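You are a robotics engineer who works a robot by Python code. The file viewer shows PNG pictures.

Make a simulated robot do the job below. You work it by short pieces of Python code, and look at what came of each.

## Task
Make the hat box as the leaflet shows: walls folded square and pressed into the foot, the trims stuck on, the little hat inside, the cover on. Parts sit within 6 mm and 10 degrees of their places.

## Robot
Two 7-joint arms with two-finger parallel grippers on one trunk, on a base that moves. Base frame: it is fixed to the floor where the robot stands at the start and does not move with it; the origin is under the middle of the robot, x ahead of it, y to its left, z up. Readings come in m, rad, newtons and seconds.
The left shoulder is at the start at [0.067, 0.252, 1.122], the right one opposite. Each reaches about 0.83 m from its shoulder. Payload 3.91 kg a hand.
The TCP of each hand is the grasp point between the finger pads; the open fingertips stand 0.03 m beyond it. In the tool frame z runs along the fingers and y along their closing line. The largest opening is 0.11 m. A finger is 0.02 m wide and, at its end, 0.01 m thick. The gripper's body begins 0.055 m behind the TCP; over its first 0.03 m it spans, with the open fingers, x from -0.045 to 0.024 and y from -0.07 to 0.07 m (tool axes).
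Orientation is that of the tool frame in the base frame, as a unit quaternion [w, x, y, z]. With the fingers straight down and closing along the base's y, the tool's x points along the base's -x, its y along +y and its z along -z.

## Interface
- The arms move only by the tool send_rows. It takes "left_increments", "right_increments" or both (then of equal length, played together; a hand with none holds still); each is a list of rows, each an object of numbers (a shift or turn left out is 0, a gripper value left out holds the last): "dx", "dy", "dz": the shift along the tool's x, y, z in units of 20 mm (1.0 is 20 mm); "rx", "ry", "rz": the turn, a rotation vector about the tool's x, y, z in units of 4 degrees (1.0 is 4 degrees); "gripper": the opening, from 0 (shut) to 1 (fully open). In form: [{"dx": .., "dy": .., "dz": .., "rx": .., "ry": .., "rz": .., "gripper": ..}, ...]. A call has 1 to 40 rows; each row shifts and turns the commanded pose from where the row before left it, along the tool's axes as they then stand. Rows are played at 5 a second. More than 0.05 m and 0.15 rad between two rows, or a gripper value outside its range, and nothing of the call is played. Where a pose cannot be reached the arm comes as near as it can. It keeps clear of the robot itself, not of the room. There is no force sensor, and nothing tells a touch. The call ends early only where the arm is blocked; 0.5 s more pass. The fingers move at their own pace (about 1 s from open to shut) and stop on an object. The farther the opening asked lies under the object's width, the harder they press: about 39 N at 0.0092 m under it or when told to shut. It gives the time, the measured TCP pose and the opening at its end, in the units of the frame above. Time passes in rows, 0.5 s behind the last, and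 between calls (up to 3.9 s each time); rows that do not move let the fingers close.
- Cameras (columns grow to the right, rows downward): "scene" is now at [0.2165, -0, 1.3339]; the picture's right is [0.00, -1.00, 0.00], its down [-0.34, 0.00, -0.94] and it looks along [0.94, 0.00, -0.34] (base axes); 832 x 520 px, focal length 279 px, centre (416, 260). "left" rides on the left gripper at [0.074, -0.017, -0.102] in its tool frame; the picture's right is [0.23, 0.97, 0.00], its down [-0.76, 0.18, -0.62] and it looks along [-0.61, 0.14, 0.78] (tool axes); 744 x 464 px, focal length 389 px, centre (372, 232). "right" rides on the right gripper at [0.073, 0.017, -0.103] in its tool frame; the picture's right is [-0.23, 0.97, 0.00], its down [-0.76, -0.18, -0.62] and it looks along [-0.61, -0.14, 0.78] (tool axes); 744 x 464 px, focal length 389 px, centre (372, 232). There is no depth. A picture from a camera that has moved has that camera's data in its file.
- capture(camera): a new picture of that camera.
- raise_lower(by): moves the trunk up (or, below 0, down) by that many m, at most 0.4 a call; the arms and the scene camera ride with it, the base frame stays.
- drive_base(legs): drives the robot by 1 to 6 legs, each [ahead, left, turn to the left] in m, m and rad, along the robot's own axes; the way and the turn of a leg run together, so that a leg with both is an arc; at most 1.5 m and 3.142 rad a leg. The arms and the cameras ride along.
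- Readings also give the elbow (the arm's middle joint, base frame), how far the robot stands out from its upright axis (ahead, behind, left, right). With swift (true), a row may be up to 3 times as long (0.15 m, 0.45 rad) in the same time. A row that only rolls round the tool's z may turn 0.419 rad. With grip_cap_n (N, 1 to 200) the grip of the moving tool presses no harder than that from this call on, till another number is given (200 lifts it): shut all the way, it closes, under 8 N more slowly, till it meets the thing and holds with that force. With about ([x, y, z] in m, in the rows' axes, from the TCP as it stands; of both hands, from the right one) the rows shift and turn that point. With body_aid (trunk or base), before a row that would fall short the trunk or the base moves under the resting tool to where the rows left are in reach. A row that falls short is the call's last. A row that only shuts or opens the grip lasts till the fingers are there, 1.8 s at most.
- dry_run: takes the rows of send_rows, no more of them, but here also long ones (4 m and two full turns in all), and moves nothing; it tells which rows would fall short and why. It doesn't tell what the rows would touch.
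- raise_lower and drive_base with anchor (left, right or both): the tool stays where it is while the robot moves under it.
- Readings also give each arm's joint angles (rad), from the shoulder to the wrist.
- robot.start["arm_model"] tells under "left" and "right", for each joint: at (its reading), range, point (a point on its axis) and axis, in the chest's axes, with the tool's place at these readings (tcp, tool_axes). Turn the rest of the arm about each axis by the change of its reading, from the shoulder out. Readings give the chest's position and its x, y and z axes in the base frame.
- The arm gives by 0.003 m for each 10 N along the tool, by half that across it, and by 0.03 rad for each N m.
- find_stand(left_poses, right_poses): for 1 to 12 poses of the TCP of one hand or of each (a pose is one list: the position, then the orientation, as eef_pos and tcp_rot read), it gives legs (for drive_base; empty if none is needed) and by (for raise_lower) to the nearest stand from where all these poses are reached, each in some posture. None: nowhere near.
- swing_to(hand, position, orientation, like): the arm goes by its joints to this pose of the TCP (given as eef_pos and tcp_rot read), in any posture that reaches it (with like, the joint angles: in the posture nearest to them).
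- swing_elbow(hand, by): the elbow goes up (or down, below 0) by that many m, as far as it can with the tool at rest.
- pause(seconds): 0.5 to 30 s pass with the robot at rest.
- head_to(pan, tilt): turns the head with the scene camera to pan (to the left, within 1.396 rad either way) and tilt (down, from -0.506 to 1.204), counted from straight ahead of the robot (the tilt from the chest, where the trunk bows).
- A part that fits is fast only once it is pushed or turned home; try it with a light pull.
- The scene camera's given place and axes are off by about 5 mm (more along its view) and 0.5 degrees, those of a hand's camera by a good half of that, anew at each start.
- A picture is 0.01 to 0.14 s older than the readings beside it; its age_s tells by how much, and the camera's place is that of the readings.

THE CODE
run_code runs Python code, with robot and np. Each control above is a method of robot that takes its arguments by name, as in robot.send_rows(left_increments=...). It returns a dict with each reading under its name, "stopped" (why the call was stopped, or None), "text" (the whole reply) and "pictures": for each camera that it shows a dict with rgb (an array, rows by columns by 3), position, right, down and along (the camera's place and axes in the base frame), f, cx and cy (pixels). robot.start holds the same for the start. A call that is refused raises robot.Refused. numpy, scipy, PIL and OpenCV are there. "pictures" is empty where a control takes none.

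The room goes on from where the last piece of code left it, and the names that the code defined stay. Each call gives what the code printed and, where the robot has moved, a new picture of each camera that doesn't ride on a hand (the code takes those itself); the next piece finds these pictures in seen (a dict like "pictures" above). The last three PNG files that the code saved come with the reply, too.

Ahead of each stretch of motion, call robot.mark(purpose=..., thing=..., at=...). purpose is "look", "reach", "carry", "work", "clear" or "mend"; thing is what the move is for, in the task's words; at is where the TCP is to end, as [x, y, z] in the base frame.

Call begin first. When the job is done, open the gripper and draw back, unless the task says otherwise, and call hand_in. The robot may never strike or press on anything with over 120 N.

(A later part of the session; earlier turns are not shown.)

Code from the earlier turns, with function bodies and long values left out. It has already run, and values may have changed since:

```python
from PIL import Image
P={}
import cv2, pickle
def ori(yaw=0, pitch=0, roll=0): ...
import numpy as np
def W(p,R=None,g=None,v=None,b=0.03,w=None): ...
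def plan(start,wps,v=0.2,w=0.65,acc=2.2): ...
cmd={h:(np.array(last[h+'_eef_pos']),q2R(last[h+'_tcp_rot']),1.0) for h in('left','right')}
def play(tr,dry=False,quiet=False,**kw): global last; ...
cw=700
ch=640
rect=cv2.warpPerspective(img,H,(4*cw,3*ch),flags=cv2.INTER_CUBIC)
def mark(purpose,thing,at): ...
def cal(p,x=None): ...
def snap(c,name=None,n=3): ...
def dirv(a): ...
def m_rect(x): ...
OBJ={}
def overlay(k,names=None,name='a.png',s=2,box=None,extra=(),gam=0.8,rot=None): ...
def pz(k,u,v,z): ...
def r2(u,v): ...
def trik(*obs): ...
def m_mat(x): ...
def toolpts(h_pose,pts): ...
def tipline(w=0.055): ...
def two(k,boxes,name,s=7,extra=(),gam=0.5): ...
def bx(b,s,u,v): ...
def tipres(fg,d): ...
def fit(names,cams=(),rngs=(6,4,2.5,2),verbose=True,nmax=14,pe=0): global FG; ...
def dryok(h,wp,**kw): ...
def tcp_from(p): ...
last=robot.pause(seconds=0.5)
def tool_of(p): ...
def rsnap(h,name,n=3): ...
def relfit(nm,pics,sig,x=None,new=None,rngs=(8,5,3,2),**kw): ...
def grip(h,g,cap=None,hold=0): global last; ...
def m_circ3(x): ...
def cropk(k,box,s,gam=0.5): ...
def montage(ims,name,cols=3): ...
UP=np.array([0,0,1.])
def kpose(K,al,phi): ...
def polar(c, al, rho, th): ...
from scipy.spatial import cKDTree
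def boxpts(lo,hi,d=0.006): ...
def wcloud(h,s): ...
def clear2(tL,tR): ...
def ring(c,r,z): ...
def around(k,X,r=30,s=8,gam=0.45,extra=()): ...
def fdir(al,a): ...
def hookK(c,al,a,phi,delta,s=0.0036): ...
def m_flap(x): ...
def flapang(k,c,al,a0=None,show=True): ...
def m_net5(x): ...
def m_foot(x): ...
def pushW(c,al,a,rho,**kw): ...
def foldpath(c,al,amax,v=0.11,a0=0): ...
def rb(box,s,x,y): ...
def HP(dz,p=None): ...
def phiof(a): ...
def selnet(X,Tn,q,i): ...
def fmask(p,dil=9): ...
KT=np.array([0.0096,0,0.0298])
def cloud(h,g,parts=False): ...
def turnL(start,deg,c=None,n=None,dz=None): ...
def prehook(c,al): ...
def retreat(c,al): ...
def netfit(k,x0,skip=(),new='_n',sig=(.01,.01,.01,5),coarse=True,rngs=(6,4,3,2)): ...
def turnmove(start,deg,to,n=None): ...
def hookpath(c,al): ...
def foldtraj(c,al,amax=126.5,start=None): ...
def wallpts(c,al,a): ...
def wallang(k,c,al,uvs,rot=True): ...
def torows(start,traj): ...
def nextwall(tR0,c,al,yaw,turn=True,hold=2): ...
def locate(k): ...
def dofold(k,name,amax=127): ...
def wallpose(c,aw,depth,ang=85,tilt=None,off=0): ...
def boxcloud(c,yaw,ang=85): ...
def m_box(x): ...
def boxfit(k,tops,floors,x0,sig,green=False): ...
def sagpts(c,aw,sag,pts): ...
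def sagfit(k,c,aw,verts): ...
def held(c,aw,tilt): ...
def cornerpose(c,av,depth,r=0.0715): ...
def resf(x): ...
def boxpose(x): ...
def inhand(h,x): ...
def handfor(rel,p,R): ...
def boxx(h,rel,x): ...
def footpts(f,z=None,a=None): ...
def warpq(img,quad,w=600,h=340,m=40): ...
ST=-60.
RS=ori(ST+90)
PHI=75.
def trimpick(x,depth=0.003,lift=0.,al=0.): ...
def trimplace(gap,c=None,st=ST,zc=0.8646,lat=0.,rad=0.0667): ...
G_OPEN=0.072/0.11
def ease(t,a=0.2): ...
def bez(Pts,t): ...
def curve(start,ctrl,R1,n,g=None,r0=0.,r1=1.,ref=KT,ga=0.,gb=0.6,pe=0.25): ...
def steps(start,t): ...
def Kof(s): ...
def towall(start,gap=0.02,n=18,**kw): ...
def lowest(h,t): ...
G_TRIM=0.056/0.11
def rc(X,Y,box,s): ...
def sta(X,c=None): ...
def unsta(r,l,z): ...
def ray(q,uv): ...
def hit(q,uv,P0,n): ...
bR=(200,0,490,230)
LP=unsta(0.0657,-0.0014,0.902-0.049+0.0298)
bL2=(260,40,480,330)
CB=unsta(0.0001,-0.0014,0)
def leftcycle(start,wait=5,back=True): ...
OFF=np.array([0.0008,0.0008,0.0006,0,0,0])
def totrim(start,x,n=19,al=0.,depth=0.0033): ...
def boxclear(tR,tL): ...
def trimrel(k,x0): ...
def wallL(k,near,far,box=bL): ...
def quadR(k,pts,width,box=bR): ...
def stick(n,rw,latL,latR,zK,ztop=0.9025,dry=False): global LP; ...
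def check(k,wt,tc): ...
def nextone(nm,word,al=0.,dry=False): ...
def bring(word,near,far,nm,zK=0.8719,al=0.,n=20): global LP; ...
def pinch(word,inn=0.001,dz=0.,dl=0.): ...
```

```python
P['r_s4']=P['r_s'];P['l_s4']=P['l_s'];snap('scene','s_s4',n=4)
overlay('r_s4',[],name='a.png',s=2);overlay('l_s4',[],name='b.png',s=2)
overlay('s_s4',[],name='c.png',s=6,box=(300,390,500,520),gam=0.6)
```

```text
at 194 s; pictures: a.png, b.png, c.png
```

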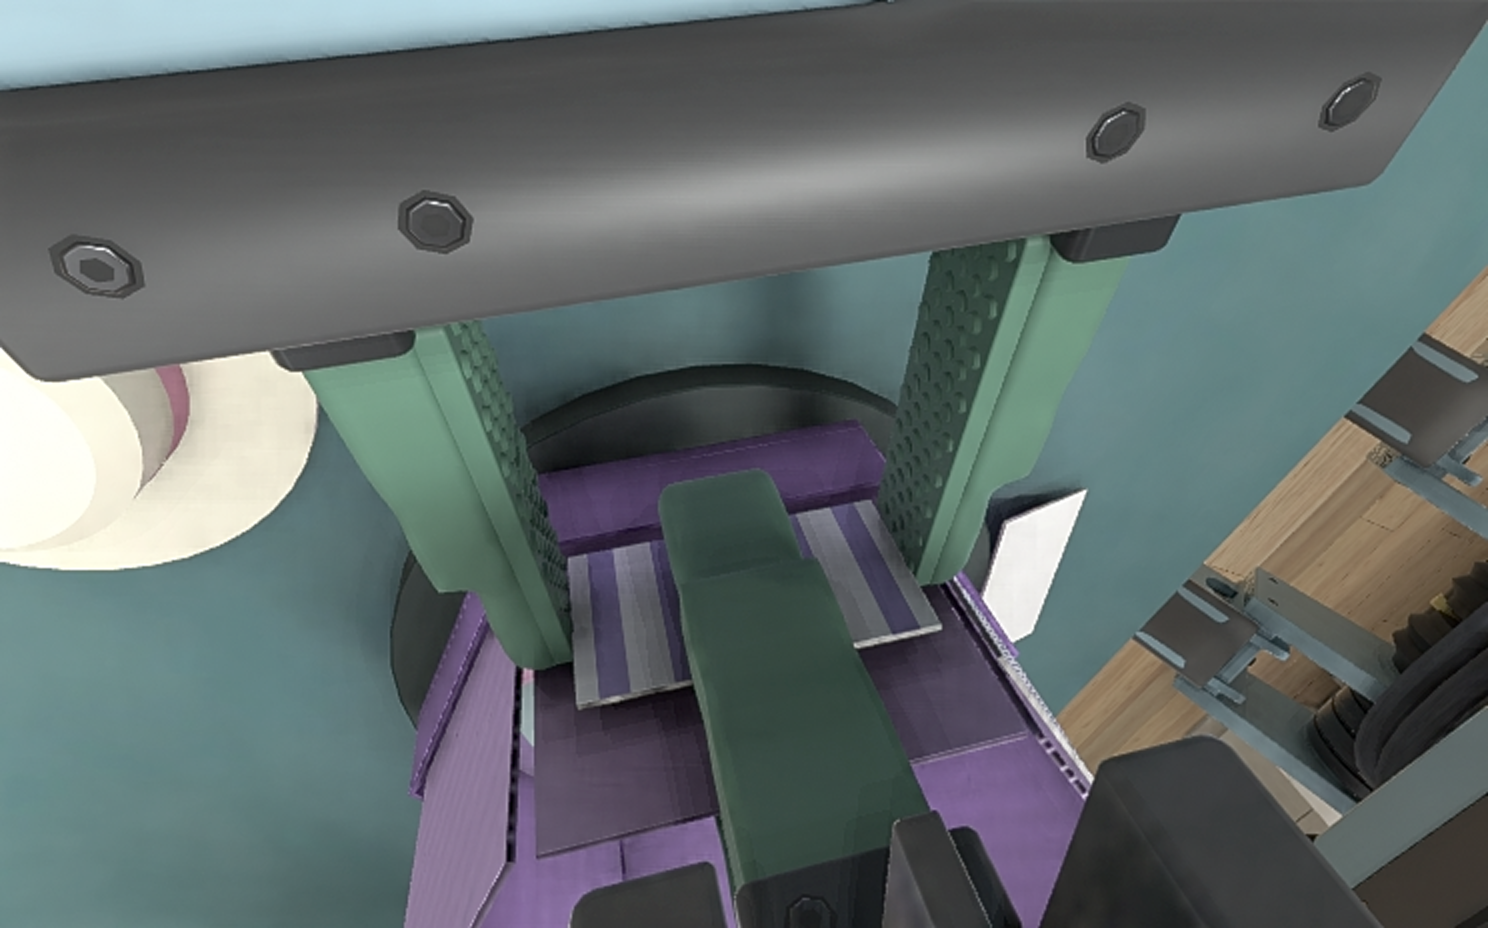

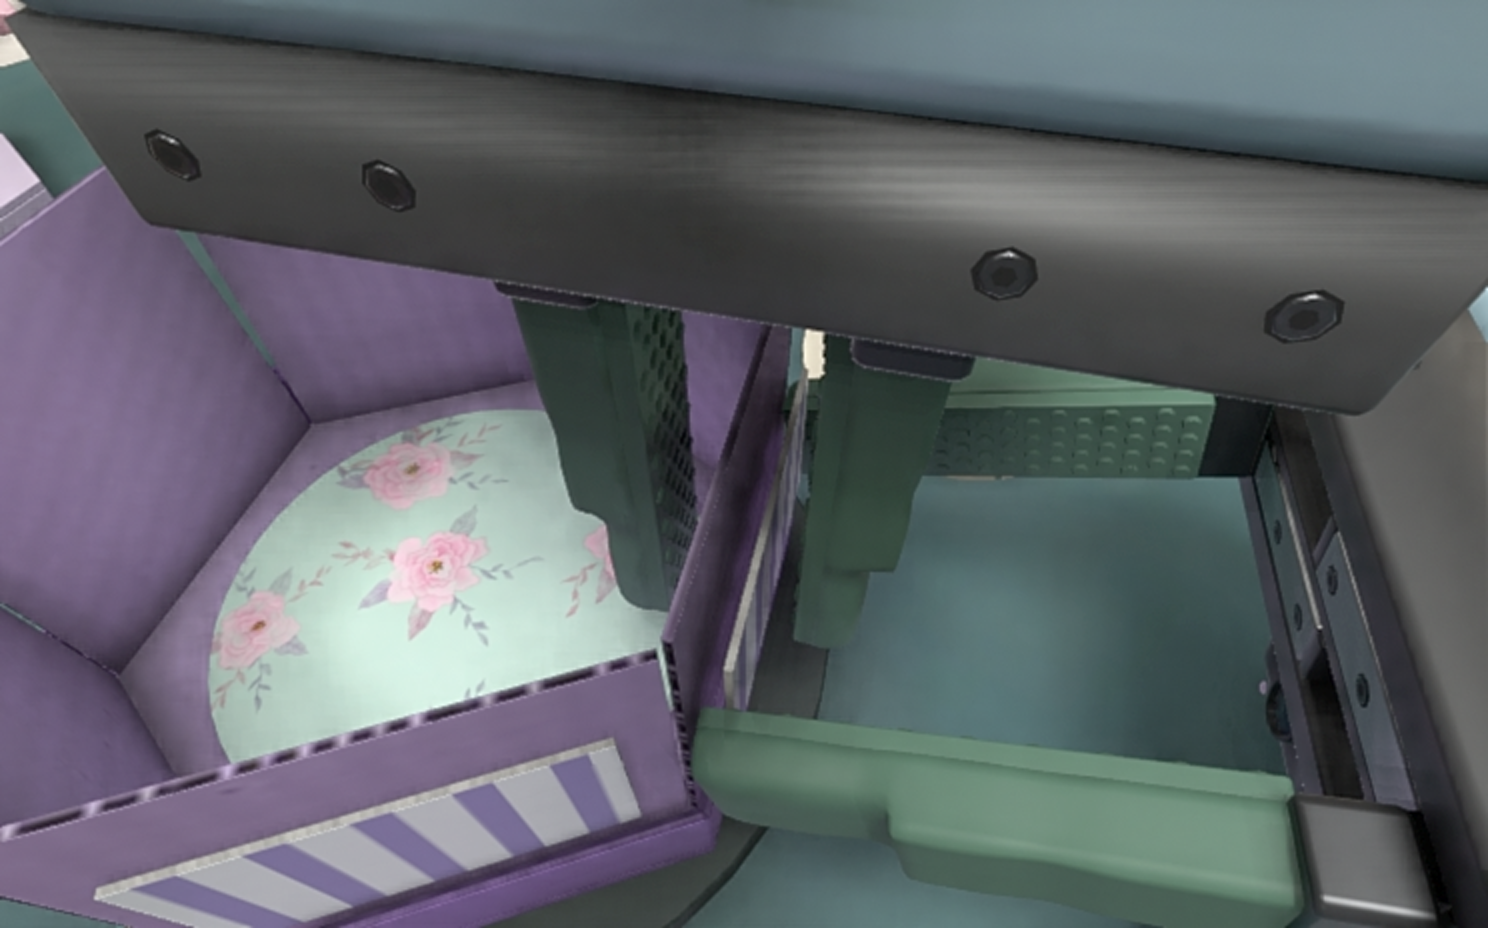

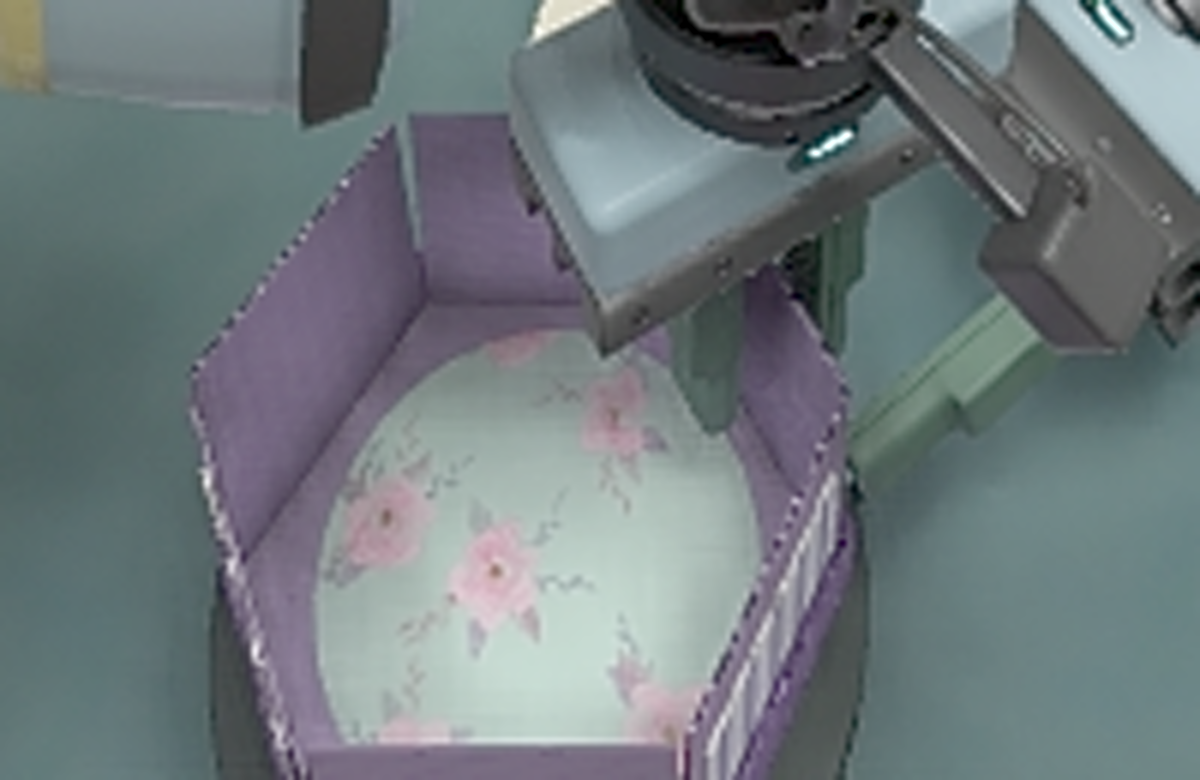

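```python
def cell(i,j,x0=0,y0=0,x1=None,y1=None,s=2.5):
    a=rect[i*ch+y0:i*ch+(y1 or ch),j*cw+x0:j*cw+(x1 or cw)];return cv2.resize(a,None,fx=s,fy=s,interpolation=cv2.INTER_CUBIC)
Image.fromarray(cell(1,1,120,140,600,630,3)).save('a.png')
Image.fromarray(cell(2,2,80,200,630,630,2.7)).save('b.png')
Image.fromarray(cell(1,2,150,140,560,630,3)).save('c.png')
```

```text
at 194 s; pictures: a.png, b.png, c.png
```

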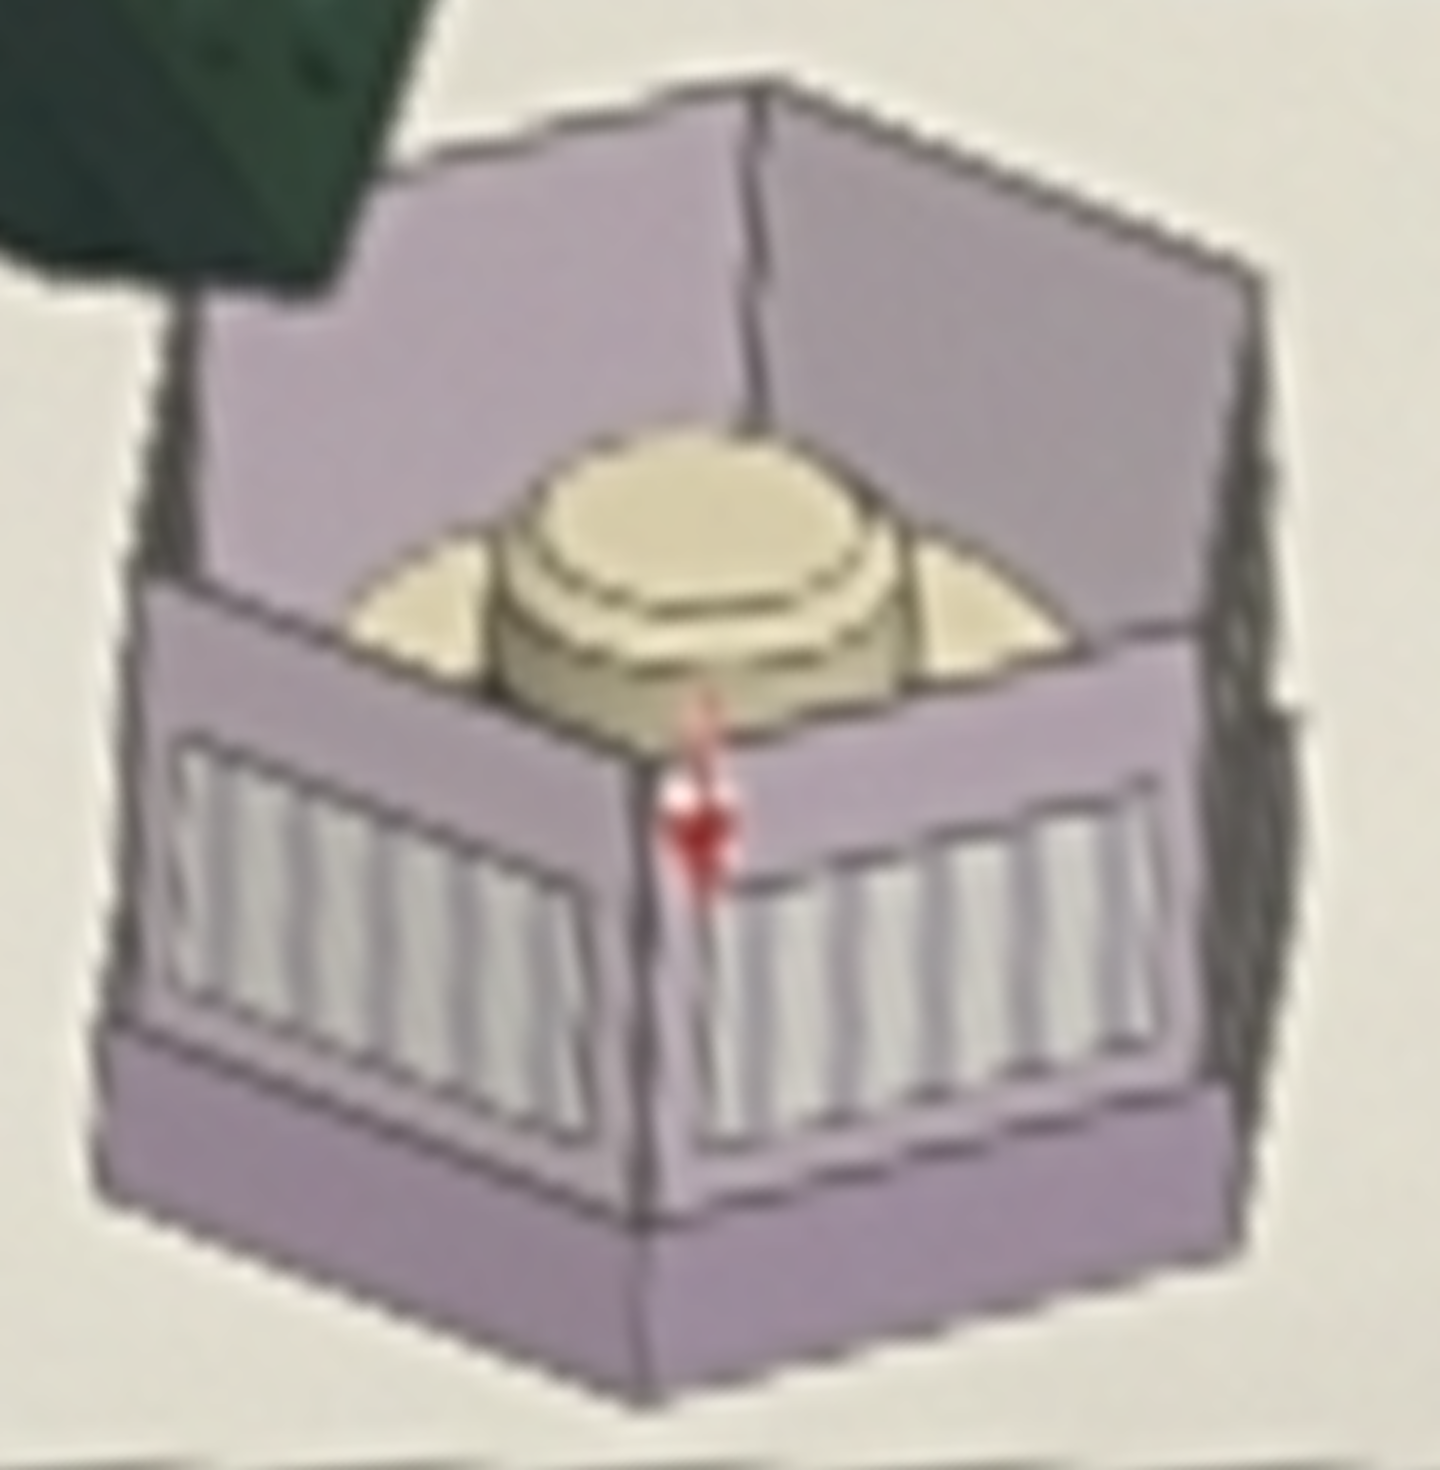

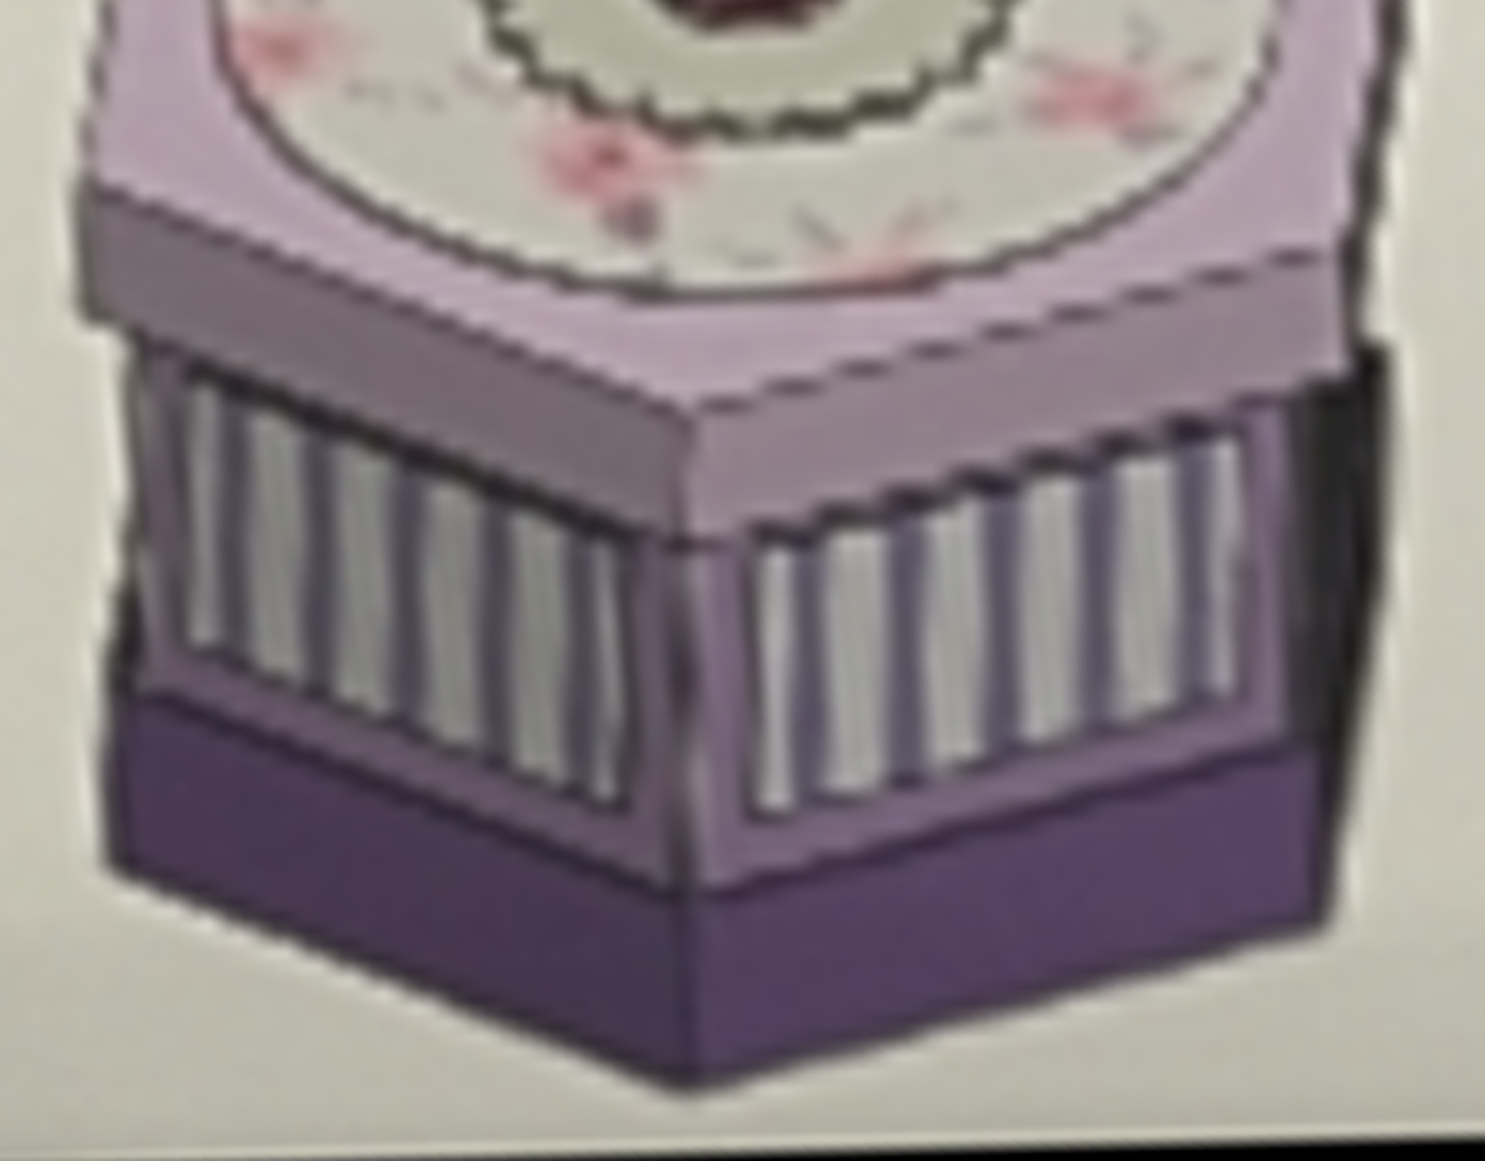

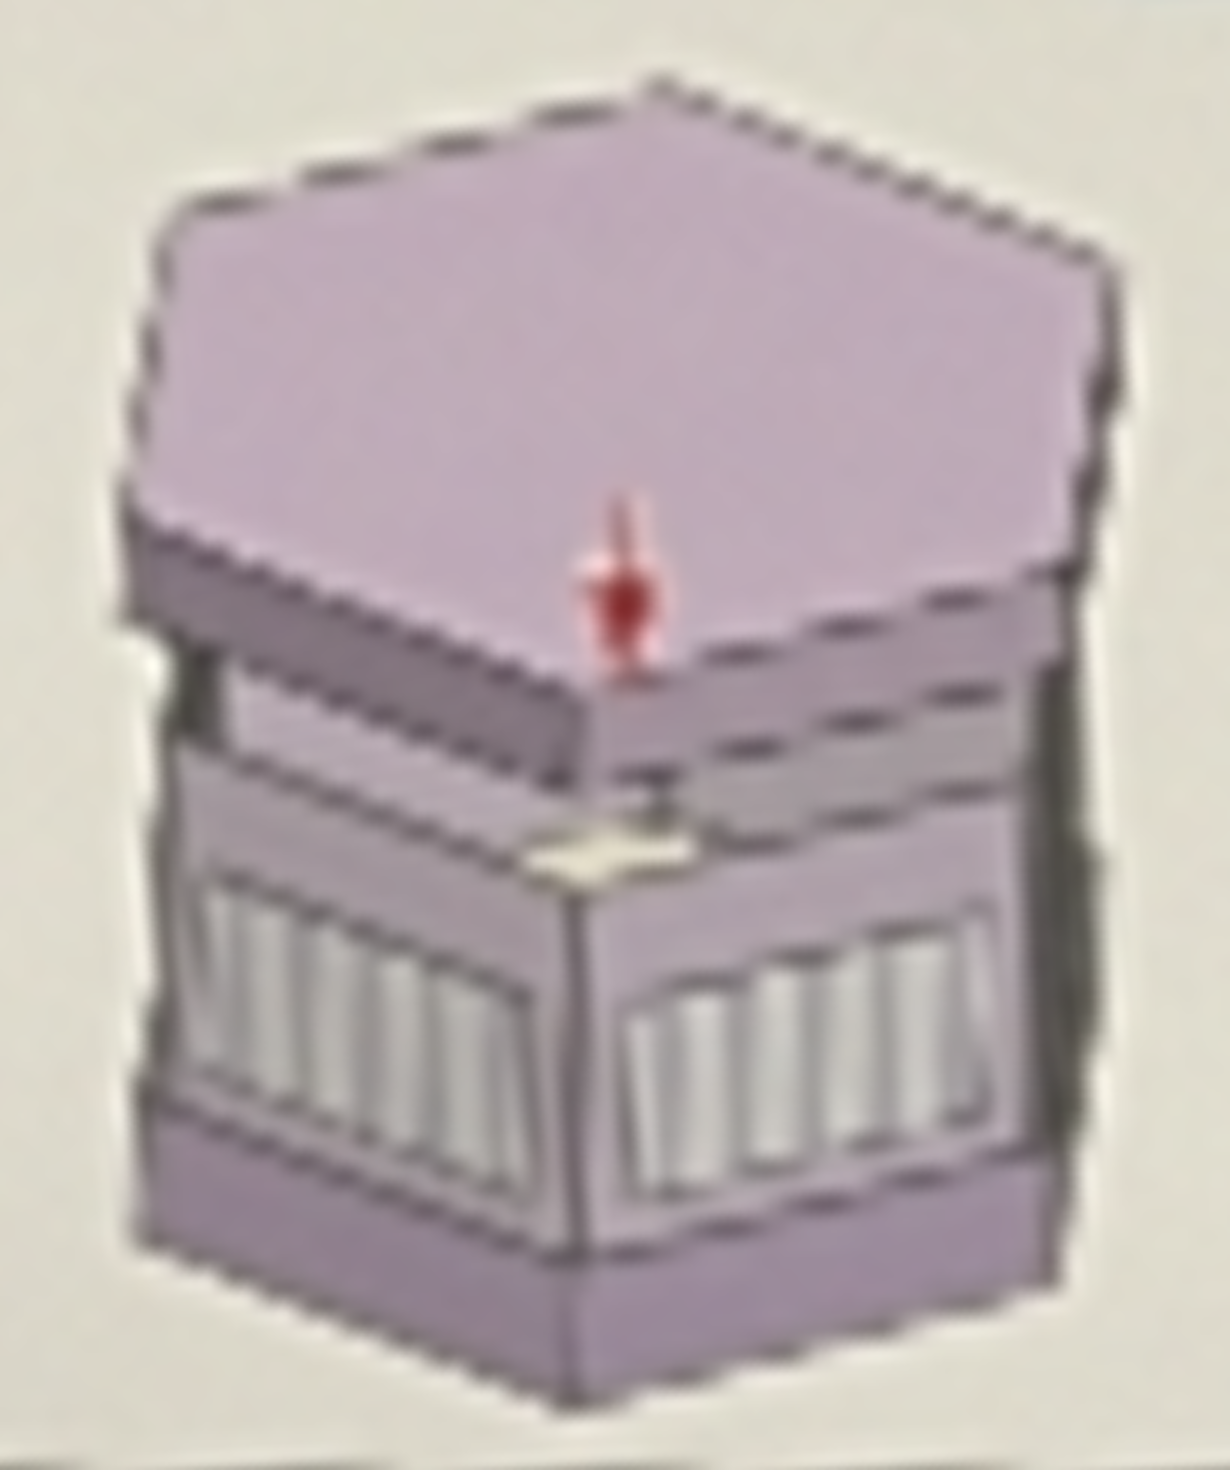

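```python
def pinch2(word,inn=0.0008,dz=0.,dl=0.):
    p,R,g=cmd['right'];L=cmd['left'][0];p=p-dirv(ST)*inn+UP*dz+dirv(ST+90)*dl
    mark('work','stick the %s trim on its wall'%word,L)
    play({'left':[(L,RS,a) for a in (0.13,0.08,0.03,0,0)],'right':[(p,R,g)]},quiet=True);w=[last['left_grip_width']]
    rsnap('right','r_p'+word)
    for cap in (12,5):
        play({'left':[(L,RS,0)]*2},quiet=True,grip_cap_n=cap);w.append(last['left_grip_width'])
    print('pinch',w,'right',last['right_grip_width'])
    play({'left':[(L,RS,0.065)]*2,'right':[(p,R,0.59)]*2},quiet=True);print('open',last['left_grip_width'],last['right_grip_width'],last['t'])
    rsnap('right','r_q'+word);rsnap('left','l_q'+word)
    overlay('r_p'+word,[],name='a.png',s=5,box=bR,gam=0.6);overlay('r_q'+word,[],name='b.png',s=5,box=bR,gam=0.6);overlay('l_q'+word,[],name='c.png',s=5,box=bL2,gam=0.6)
pinch2('fourth',dl=0.0008)
```

```text
NOTE ["left joints allow a turn about the tool's z of: [1.745, -4.189]", "right joints allow a turn about the tool's z of: [5.236, -1.571]"]
NOTE ["left joints allow a turn about the tool's z of: [1.745, -4.189]"]
NOTE ["left joints allow a turn about the tool's z of: [1.745, -4.189]"]
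pinch [0.0019, 0.002, 0.002] right 0.0595
NOTE ["left joints allow a turn about the tool's z of: [1.745, -4.189]", "right joints allow a turn about the tool's z of: [5.236, -1.571]"]
open 0.006 0.0643 197.4
at 197 s; pictures: scene, a.png, b.png, c.png
```

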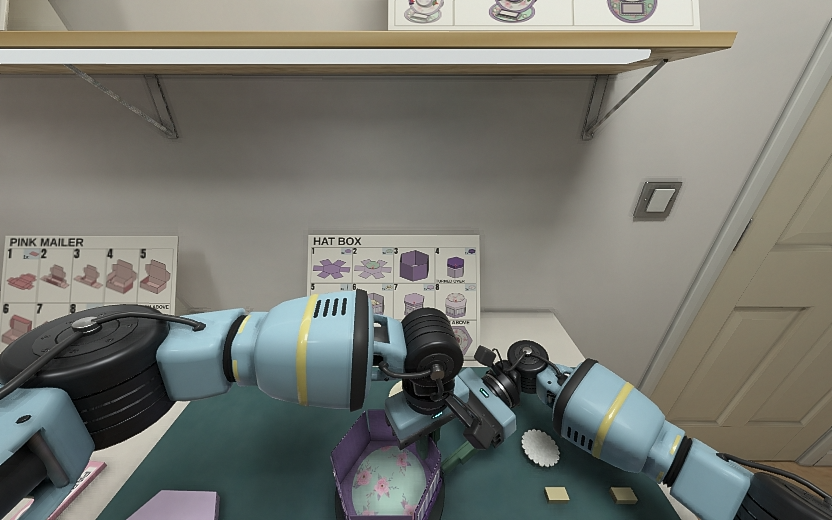

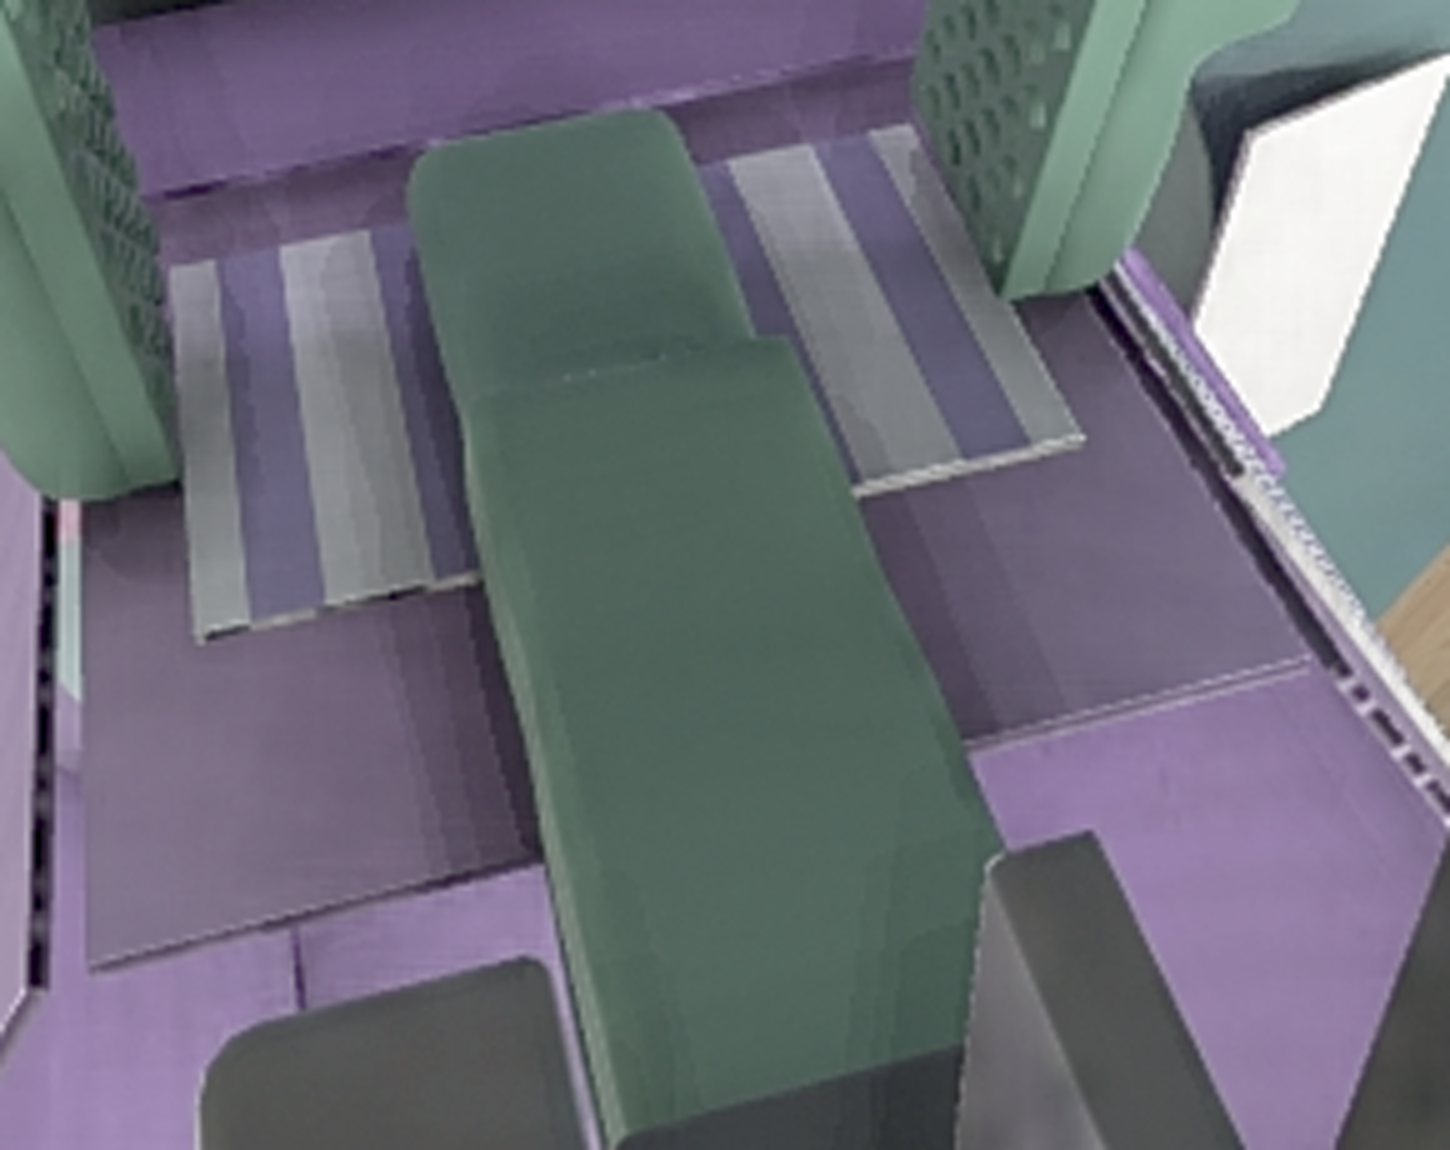

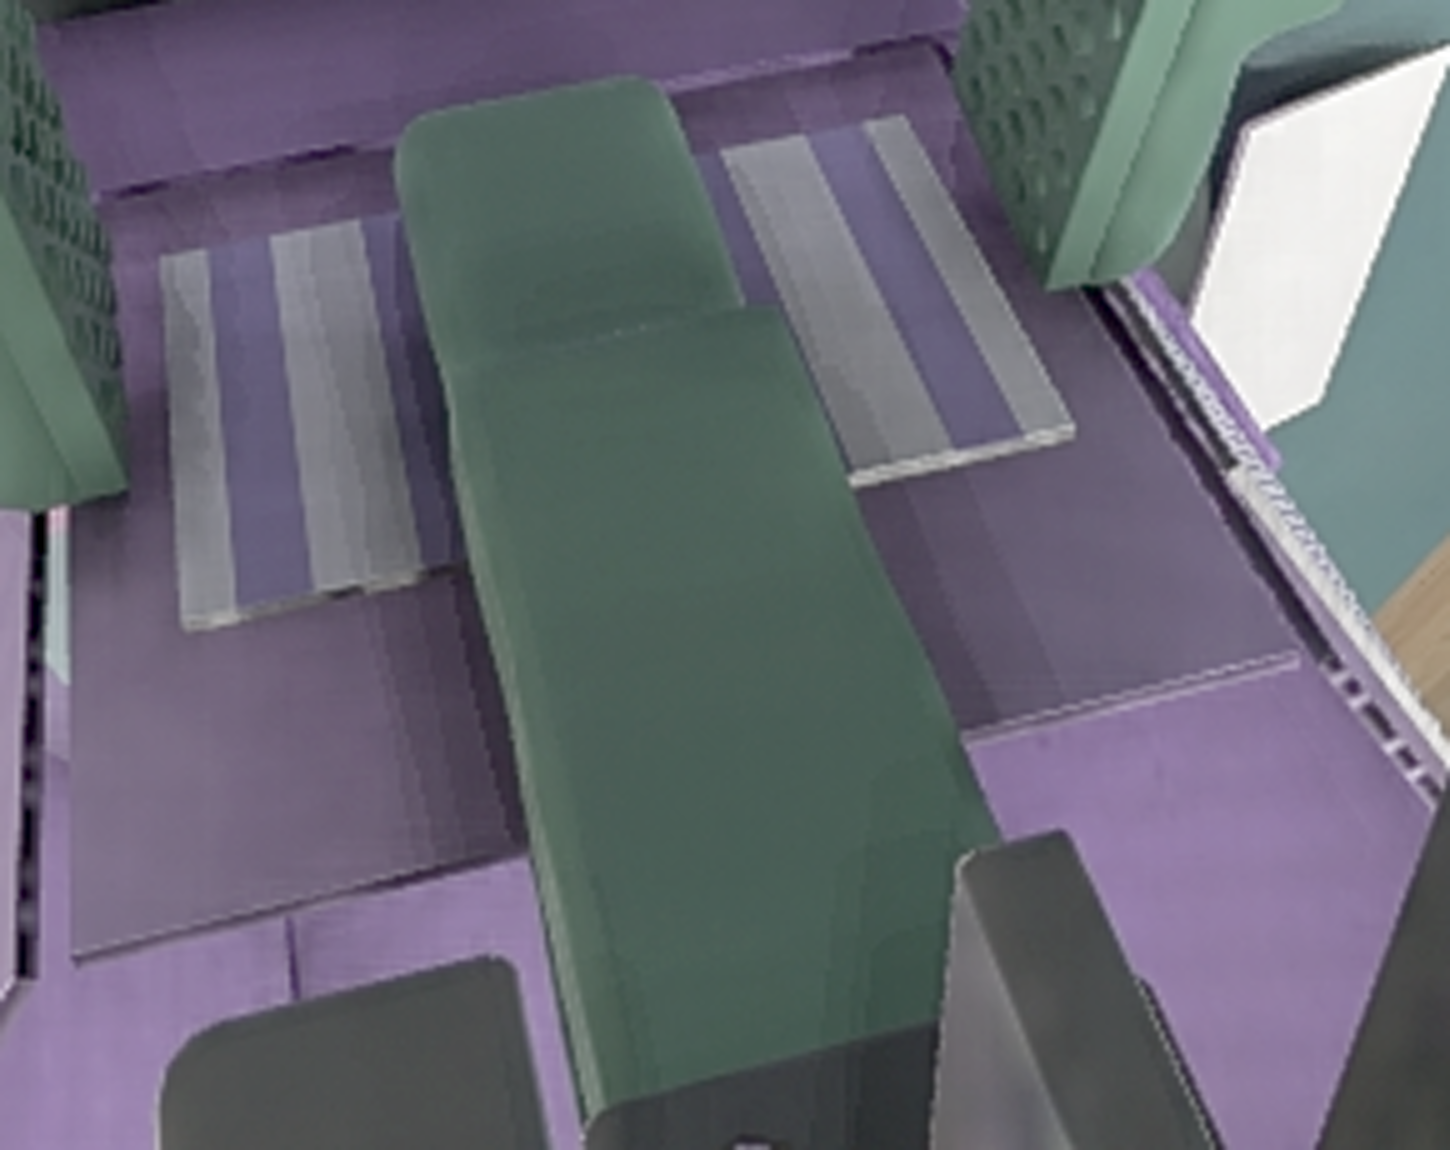

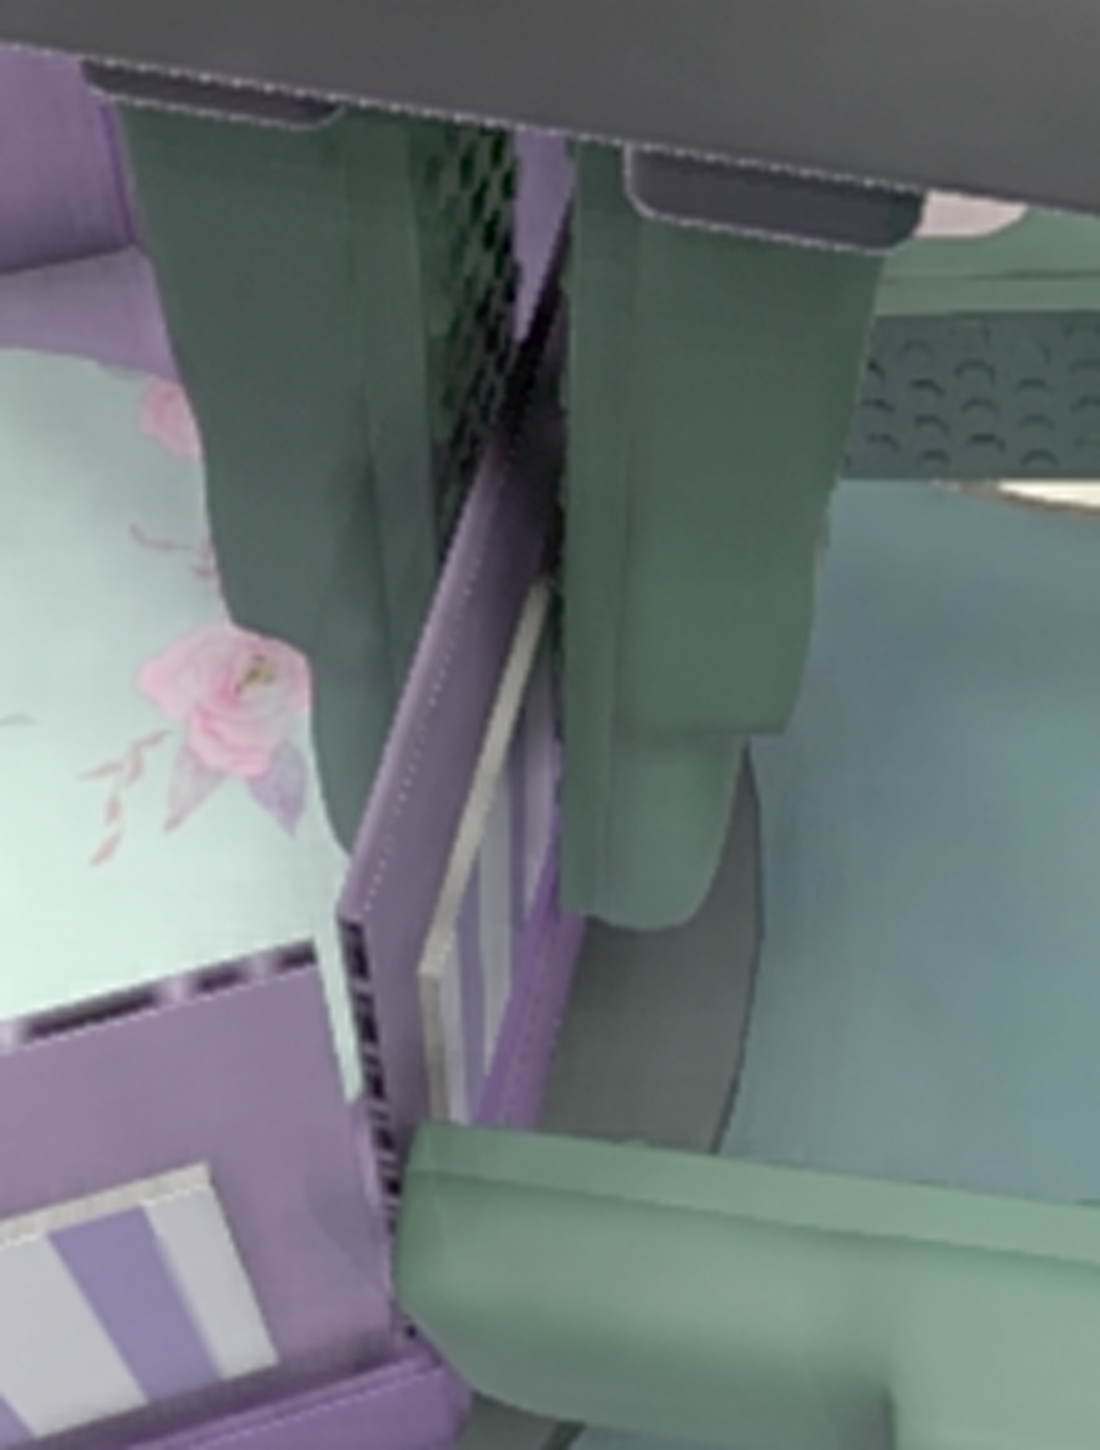

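```python
print(P['r_pfourth']['grip'],P['r_qfourth']['grip'])
bF=(180,120,270,240)
overlay('r_s4',[],name='a.png',s=12,box=bF,gam=1.0)
q=cal(P['r_s4']);q=dict(q);q['position']=q['position']-np.array([0,0,0.0018])
for nm,(X,Y) in dict(A=(1243,137),B=(1446,57),C=(1311,411)).items():
    for z in (0.810,0.815,0.820): print(nm,z,np.round(hit(q,rc(X,Y,bR,5),[0,0,z],UP),4))
```

```text
0.0576 0.0643
A 0.81 [ 0.4465 -0.1857  0.81  ]
A 0.815 [ 0.452  -0.1883  0.815 ]
A 0.82 [ 0.4574 -0.1909  0.82  ]
B 0.81 [ 0.4283 -0.2033  0.81  ]
B 0.815 [ 0.4343 -0.2054  0.815 ]
B 0.82 [ 0.4403 -0.2074  0.82  ]
C 0.81 [ 0.4047 -0.149   0.81  ]
C 0.815 [ 0.4115 -0.1528  0.815 ]
C 0.82 [ 0.4183 -0.1566  0.82  ]
at 197 s; pictures: a.png
```

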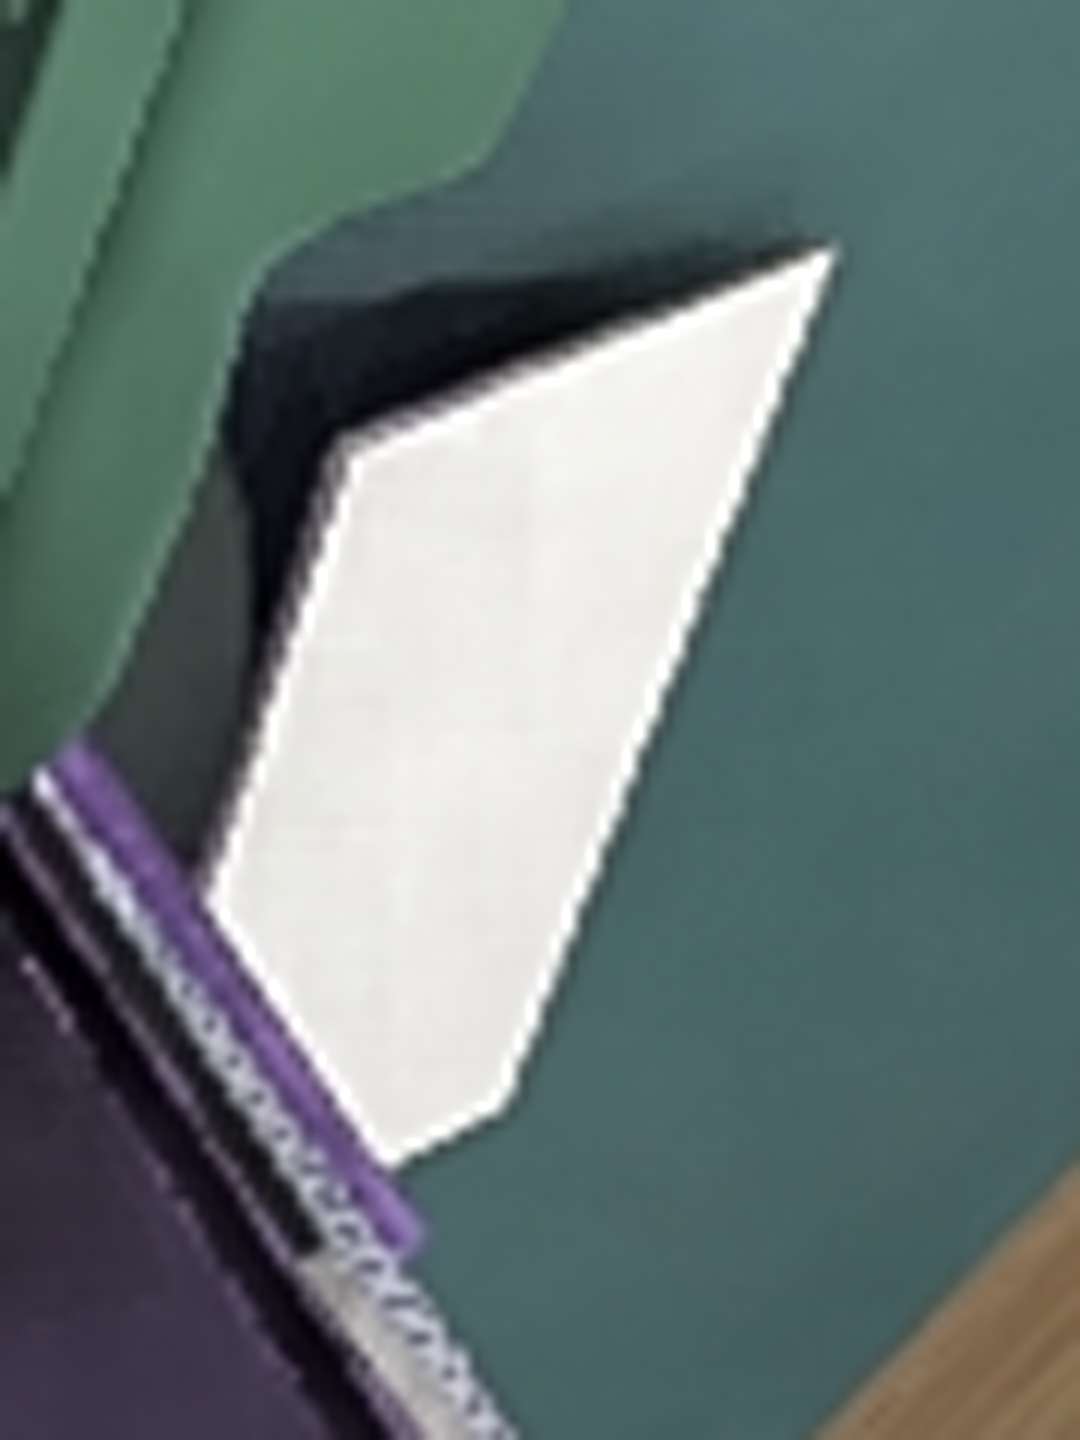

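```python
FA=23.5;FT_=18.2;FC=np.array([0.4312,-0.1697,0.8152])
def fallenpick(c=FC,al=FA,tl=FT_,rel=15.,lift=0.,depth=0.0033,back=0.0037):
    h=dirv(al)*np.cos(np.radians(tl))+UP*np.sin(np.radians(tl));n=UP*np.cos(np.radians(tl))-dirv(al)*np.sin(np.radians(tl))
    R=ori(al,tl+rel);K=c-h*back-n*depth-R[:,2]*lift
    return K-R@KT,R
bc=boxcloud([CB[0],CB[1],0.8218],ST,89)
p,R,g=cmd['right']
for rel in (15,8,2):
    b,Rb=fallenpick(rel=rel);a,_=fallenpick(rel=rel,lift=0.03)
    print(rel,np.round(b,4),'box clearance',round(cKDTree(bc).query(wcloud('right',(b,Rb,G_OPEN)))[0].min()*1000,1),'low',wcloud('right',(b,Rb,G_OPEN))[:,2].min())
    K0=Kof(cmd['right']);K1=a+Rb@KT
    t=curve((p,R,G_OPEN),[K0+dirv(ST)*0.09,np.array([0.56,-0.36,0.90]),np.array([0.42,-0.33,0.90]),K1+np.array([-0.03,-0.04,0.04]),K1],Rb,22,r0=0.06,r1=0.85)+[(b,Rb,G_OPEN)]
    print(np.round([cKDTree(bc).query(wcloud('right',s))[0].min()*1000 for s in t]))
    play({'right':t},dry=True)
print(last['text'])
```

```text
15 [ 0.4213 -0.174   0.8411] box clearance 20.1 low 0.8107421001687817
[ 3. 12. 24. 37. 51. 61. 67. 67. 63. 59. 57. 54. 55. 52. 47. 41. 42. 42. 42. 39. 36. 35. 20.]
23 rows; dry: right hand would fall short: row 16, 17 (row 16: joint 4 at its end (1 is at the shoulder); short by 0.008 m and 0.052 rad; another posture of the arm reaches the last pose; with body_aid the robot looks for a place from which the rows are in reach)
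8 [ 0.4248 -0.1725  0.8419] box clearance 11.6 low 0.8107300013575386
[ 3. 12. 24. 37. 50. 61. 66. 67. 62. 58. 56. 53. 53. 50. 45. 38. 38. 38. 38. 35. 33. 31. 12.]
23 rows; dry: every row is in reach
2 [ 0.4277 -0.1712  0.8422] box clearance 6.1 low 0.8107217544269215
[ 3. 12. 24. 37. 50. 60. 66. 66. 62. 58. 56. 52. 52. 49. 43. 35. 35. 35. 34. 32. 29. 27.  6.]
23 rows; dry: every row is in reach
t: 197.4
left_eef_pos: [0.5774, -0.014, 0.8818]
left_tcp_rot: [-0.002, -0.398, 0.918, 0.0]
left_grip_width: 0.006
left_joint angles: [2.035, 0.168, -1.703, 1.578, -1.59, 1.435, -1.206]
left_elbow: [0.4171, 0.248, 1.1123]
right_eef_pos: [0.6, -0.0371, 0.8693]
right_tcp_rot: [-0.566, 0.291, 0.738, 0.223]
right_grip_width: 0.0643
right_joint angles: [1.436, 0.45, -1.127, 1.222, -0.82, 1.421, -1.599]
right_elbow: [0.5385, -0.3974, 0.9577]
left joints allow a turn about the tool's z of: [1.745, -4.189]
right joints allow a turn about the tool's z of: [5.236, -1.571]
trunk travel left (down, up): [-0.39, 0.125]
robot x, y, heading: [0.1168, -0.1354, 0.297]
stands out: [0.637, 0.295, 0.339, 0.453]
chest position: [0.164, -0.1218, 1.1348]
chest axes: [[0.8462, 0.258, -0.4663], [-0.2917, 0.9565, 0.0], [0.446, 0.136, 0.8846]]
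head pan, tilt: [0.0, 0.466]
at 197 s; pictures: scene
```

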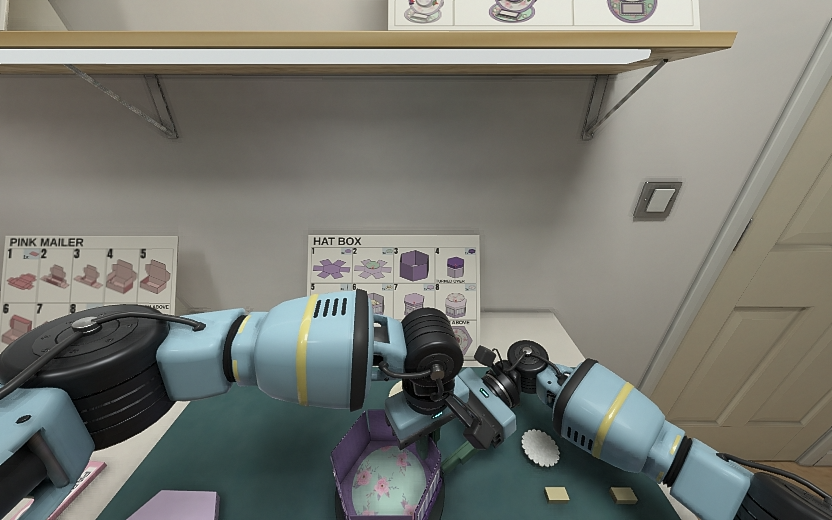

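```python
def topturn(start,deg=60,cnew=None,psi0=30.):
    """rise off the trim, pinch the wall's top, turn the box about its centre, open"""
    p0,R0,_=start;ph=p0-dirv(ST)*0.0005;ph[2]=0.9190
    out=[(p0+UP*0.001,R0,0.11)]+plan((p0+UP*0.001,R0,0.11),[W(ph,R0,0.11,v=0.08)],0.2,0.65)
    out+=[(ph,R0,0.04),(ph,R0,0),(ph,R0,0)]
    c0=ph-dirv(ST)*0.065;c=(CB if cnew is None else cnew).copy();c[2]=c0[2];n=int(round(deg/60*9))+1
    for k in range(1,n+1):
        f=float(ease(k/n,0.15*60/deg));out.append((c0+(c-c0)*min(1,f*2.5)+dirv(ST-deg*f)*0.065+UP*0.0002,ori(psi0-deg*f),0.0))
    pe,Re,_=out[-1]
    return out+[(pe,Re,0.0),(pe,Re,0.2),(pe,Re,0.2)]
CB=unsta(0.0,0.0025,0)
tL=topturn(cmd['left'])
LW=np.array([0.575,-0.075,0.965])
e=tL[-1];tL+=curve(e,[e[0]+UP*0.04,e[0]+UP*0.05+np.array([0.04,0.04,0]),LW],ori(30),10,ref=np.zeros(3),r0=0.1)
REL=10.
b,Rb=fallenpick(rel=REL);a,_=fallenpick(rel=REL,lift=0.022)
p,R,g=cmd['right'];K0=Kof(cmd['right']);K1=a+Rb@KT
s=(p,R,G_OPEN)
t1=curve(s,[K0+dirv(ST)*0.05,K0+dirv(ST)*0.11+UP*0.015,np.array([0.55,-0.36,0.895]),np.array([0.47,-0.36,0.895]),np.array([0.42,-0.31,0.885]),K1+np.array([-0.01,-0.04,0.025]),K1],Rb,38,r0=0.06,r1=0.9,pe=0.15)
tR=[s,s]+t1
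print(len(tL),len(tR),steps(cmd['left'],tL),steps(cmd['right'],tR));print(clear2(tL,tR));print(boxclear(tR,tL));print(lowest('right',tR))
r=play({'left':tL,'right':tR},dry=True)
```

```text
32 40 (np.float64(0.0266), 0.132) (np.float64(0.015), 0.077)
[ 23  23  25  25  28  31  33  38  43  49  52  53  55  57  60  64  67  71  70  69  69  64  53  47  49  55  61  77  70  83  99 110 113 115 115 115 113
 111 110 109]
[ 1  1  2  4 10 17 26 35 44 50 54 58 61 65 69 72 75 77 78 77 77 77 75 73 71 70 68 64 60 54 47 40 36 35 34 34 34 33 32 32]
[0.839 0.839 0.839 0.839 0.84  0.842 0.845 0.849 0.853 0.854 0.854 0.855 0.856 0.857 0.858 0.86  0.861 0.862 0.863 0.864 0.865 0.866 0.867 0.867
 0.867 0.867 0.866 0.864 0.862 0.86  0.858 0.855 0.852 0.849 0.844 0.84  0.836 0.833 0.831 0.83 ]
40 rows; dry: every row is in reach
at 197 s; pictures: scene
```

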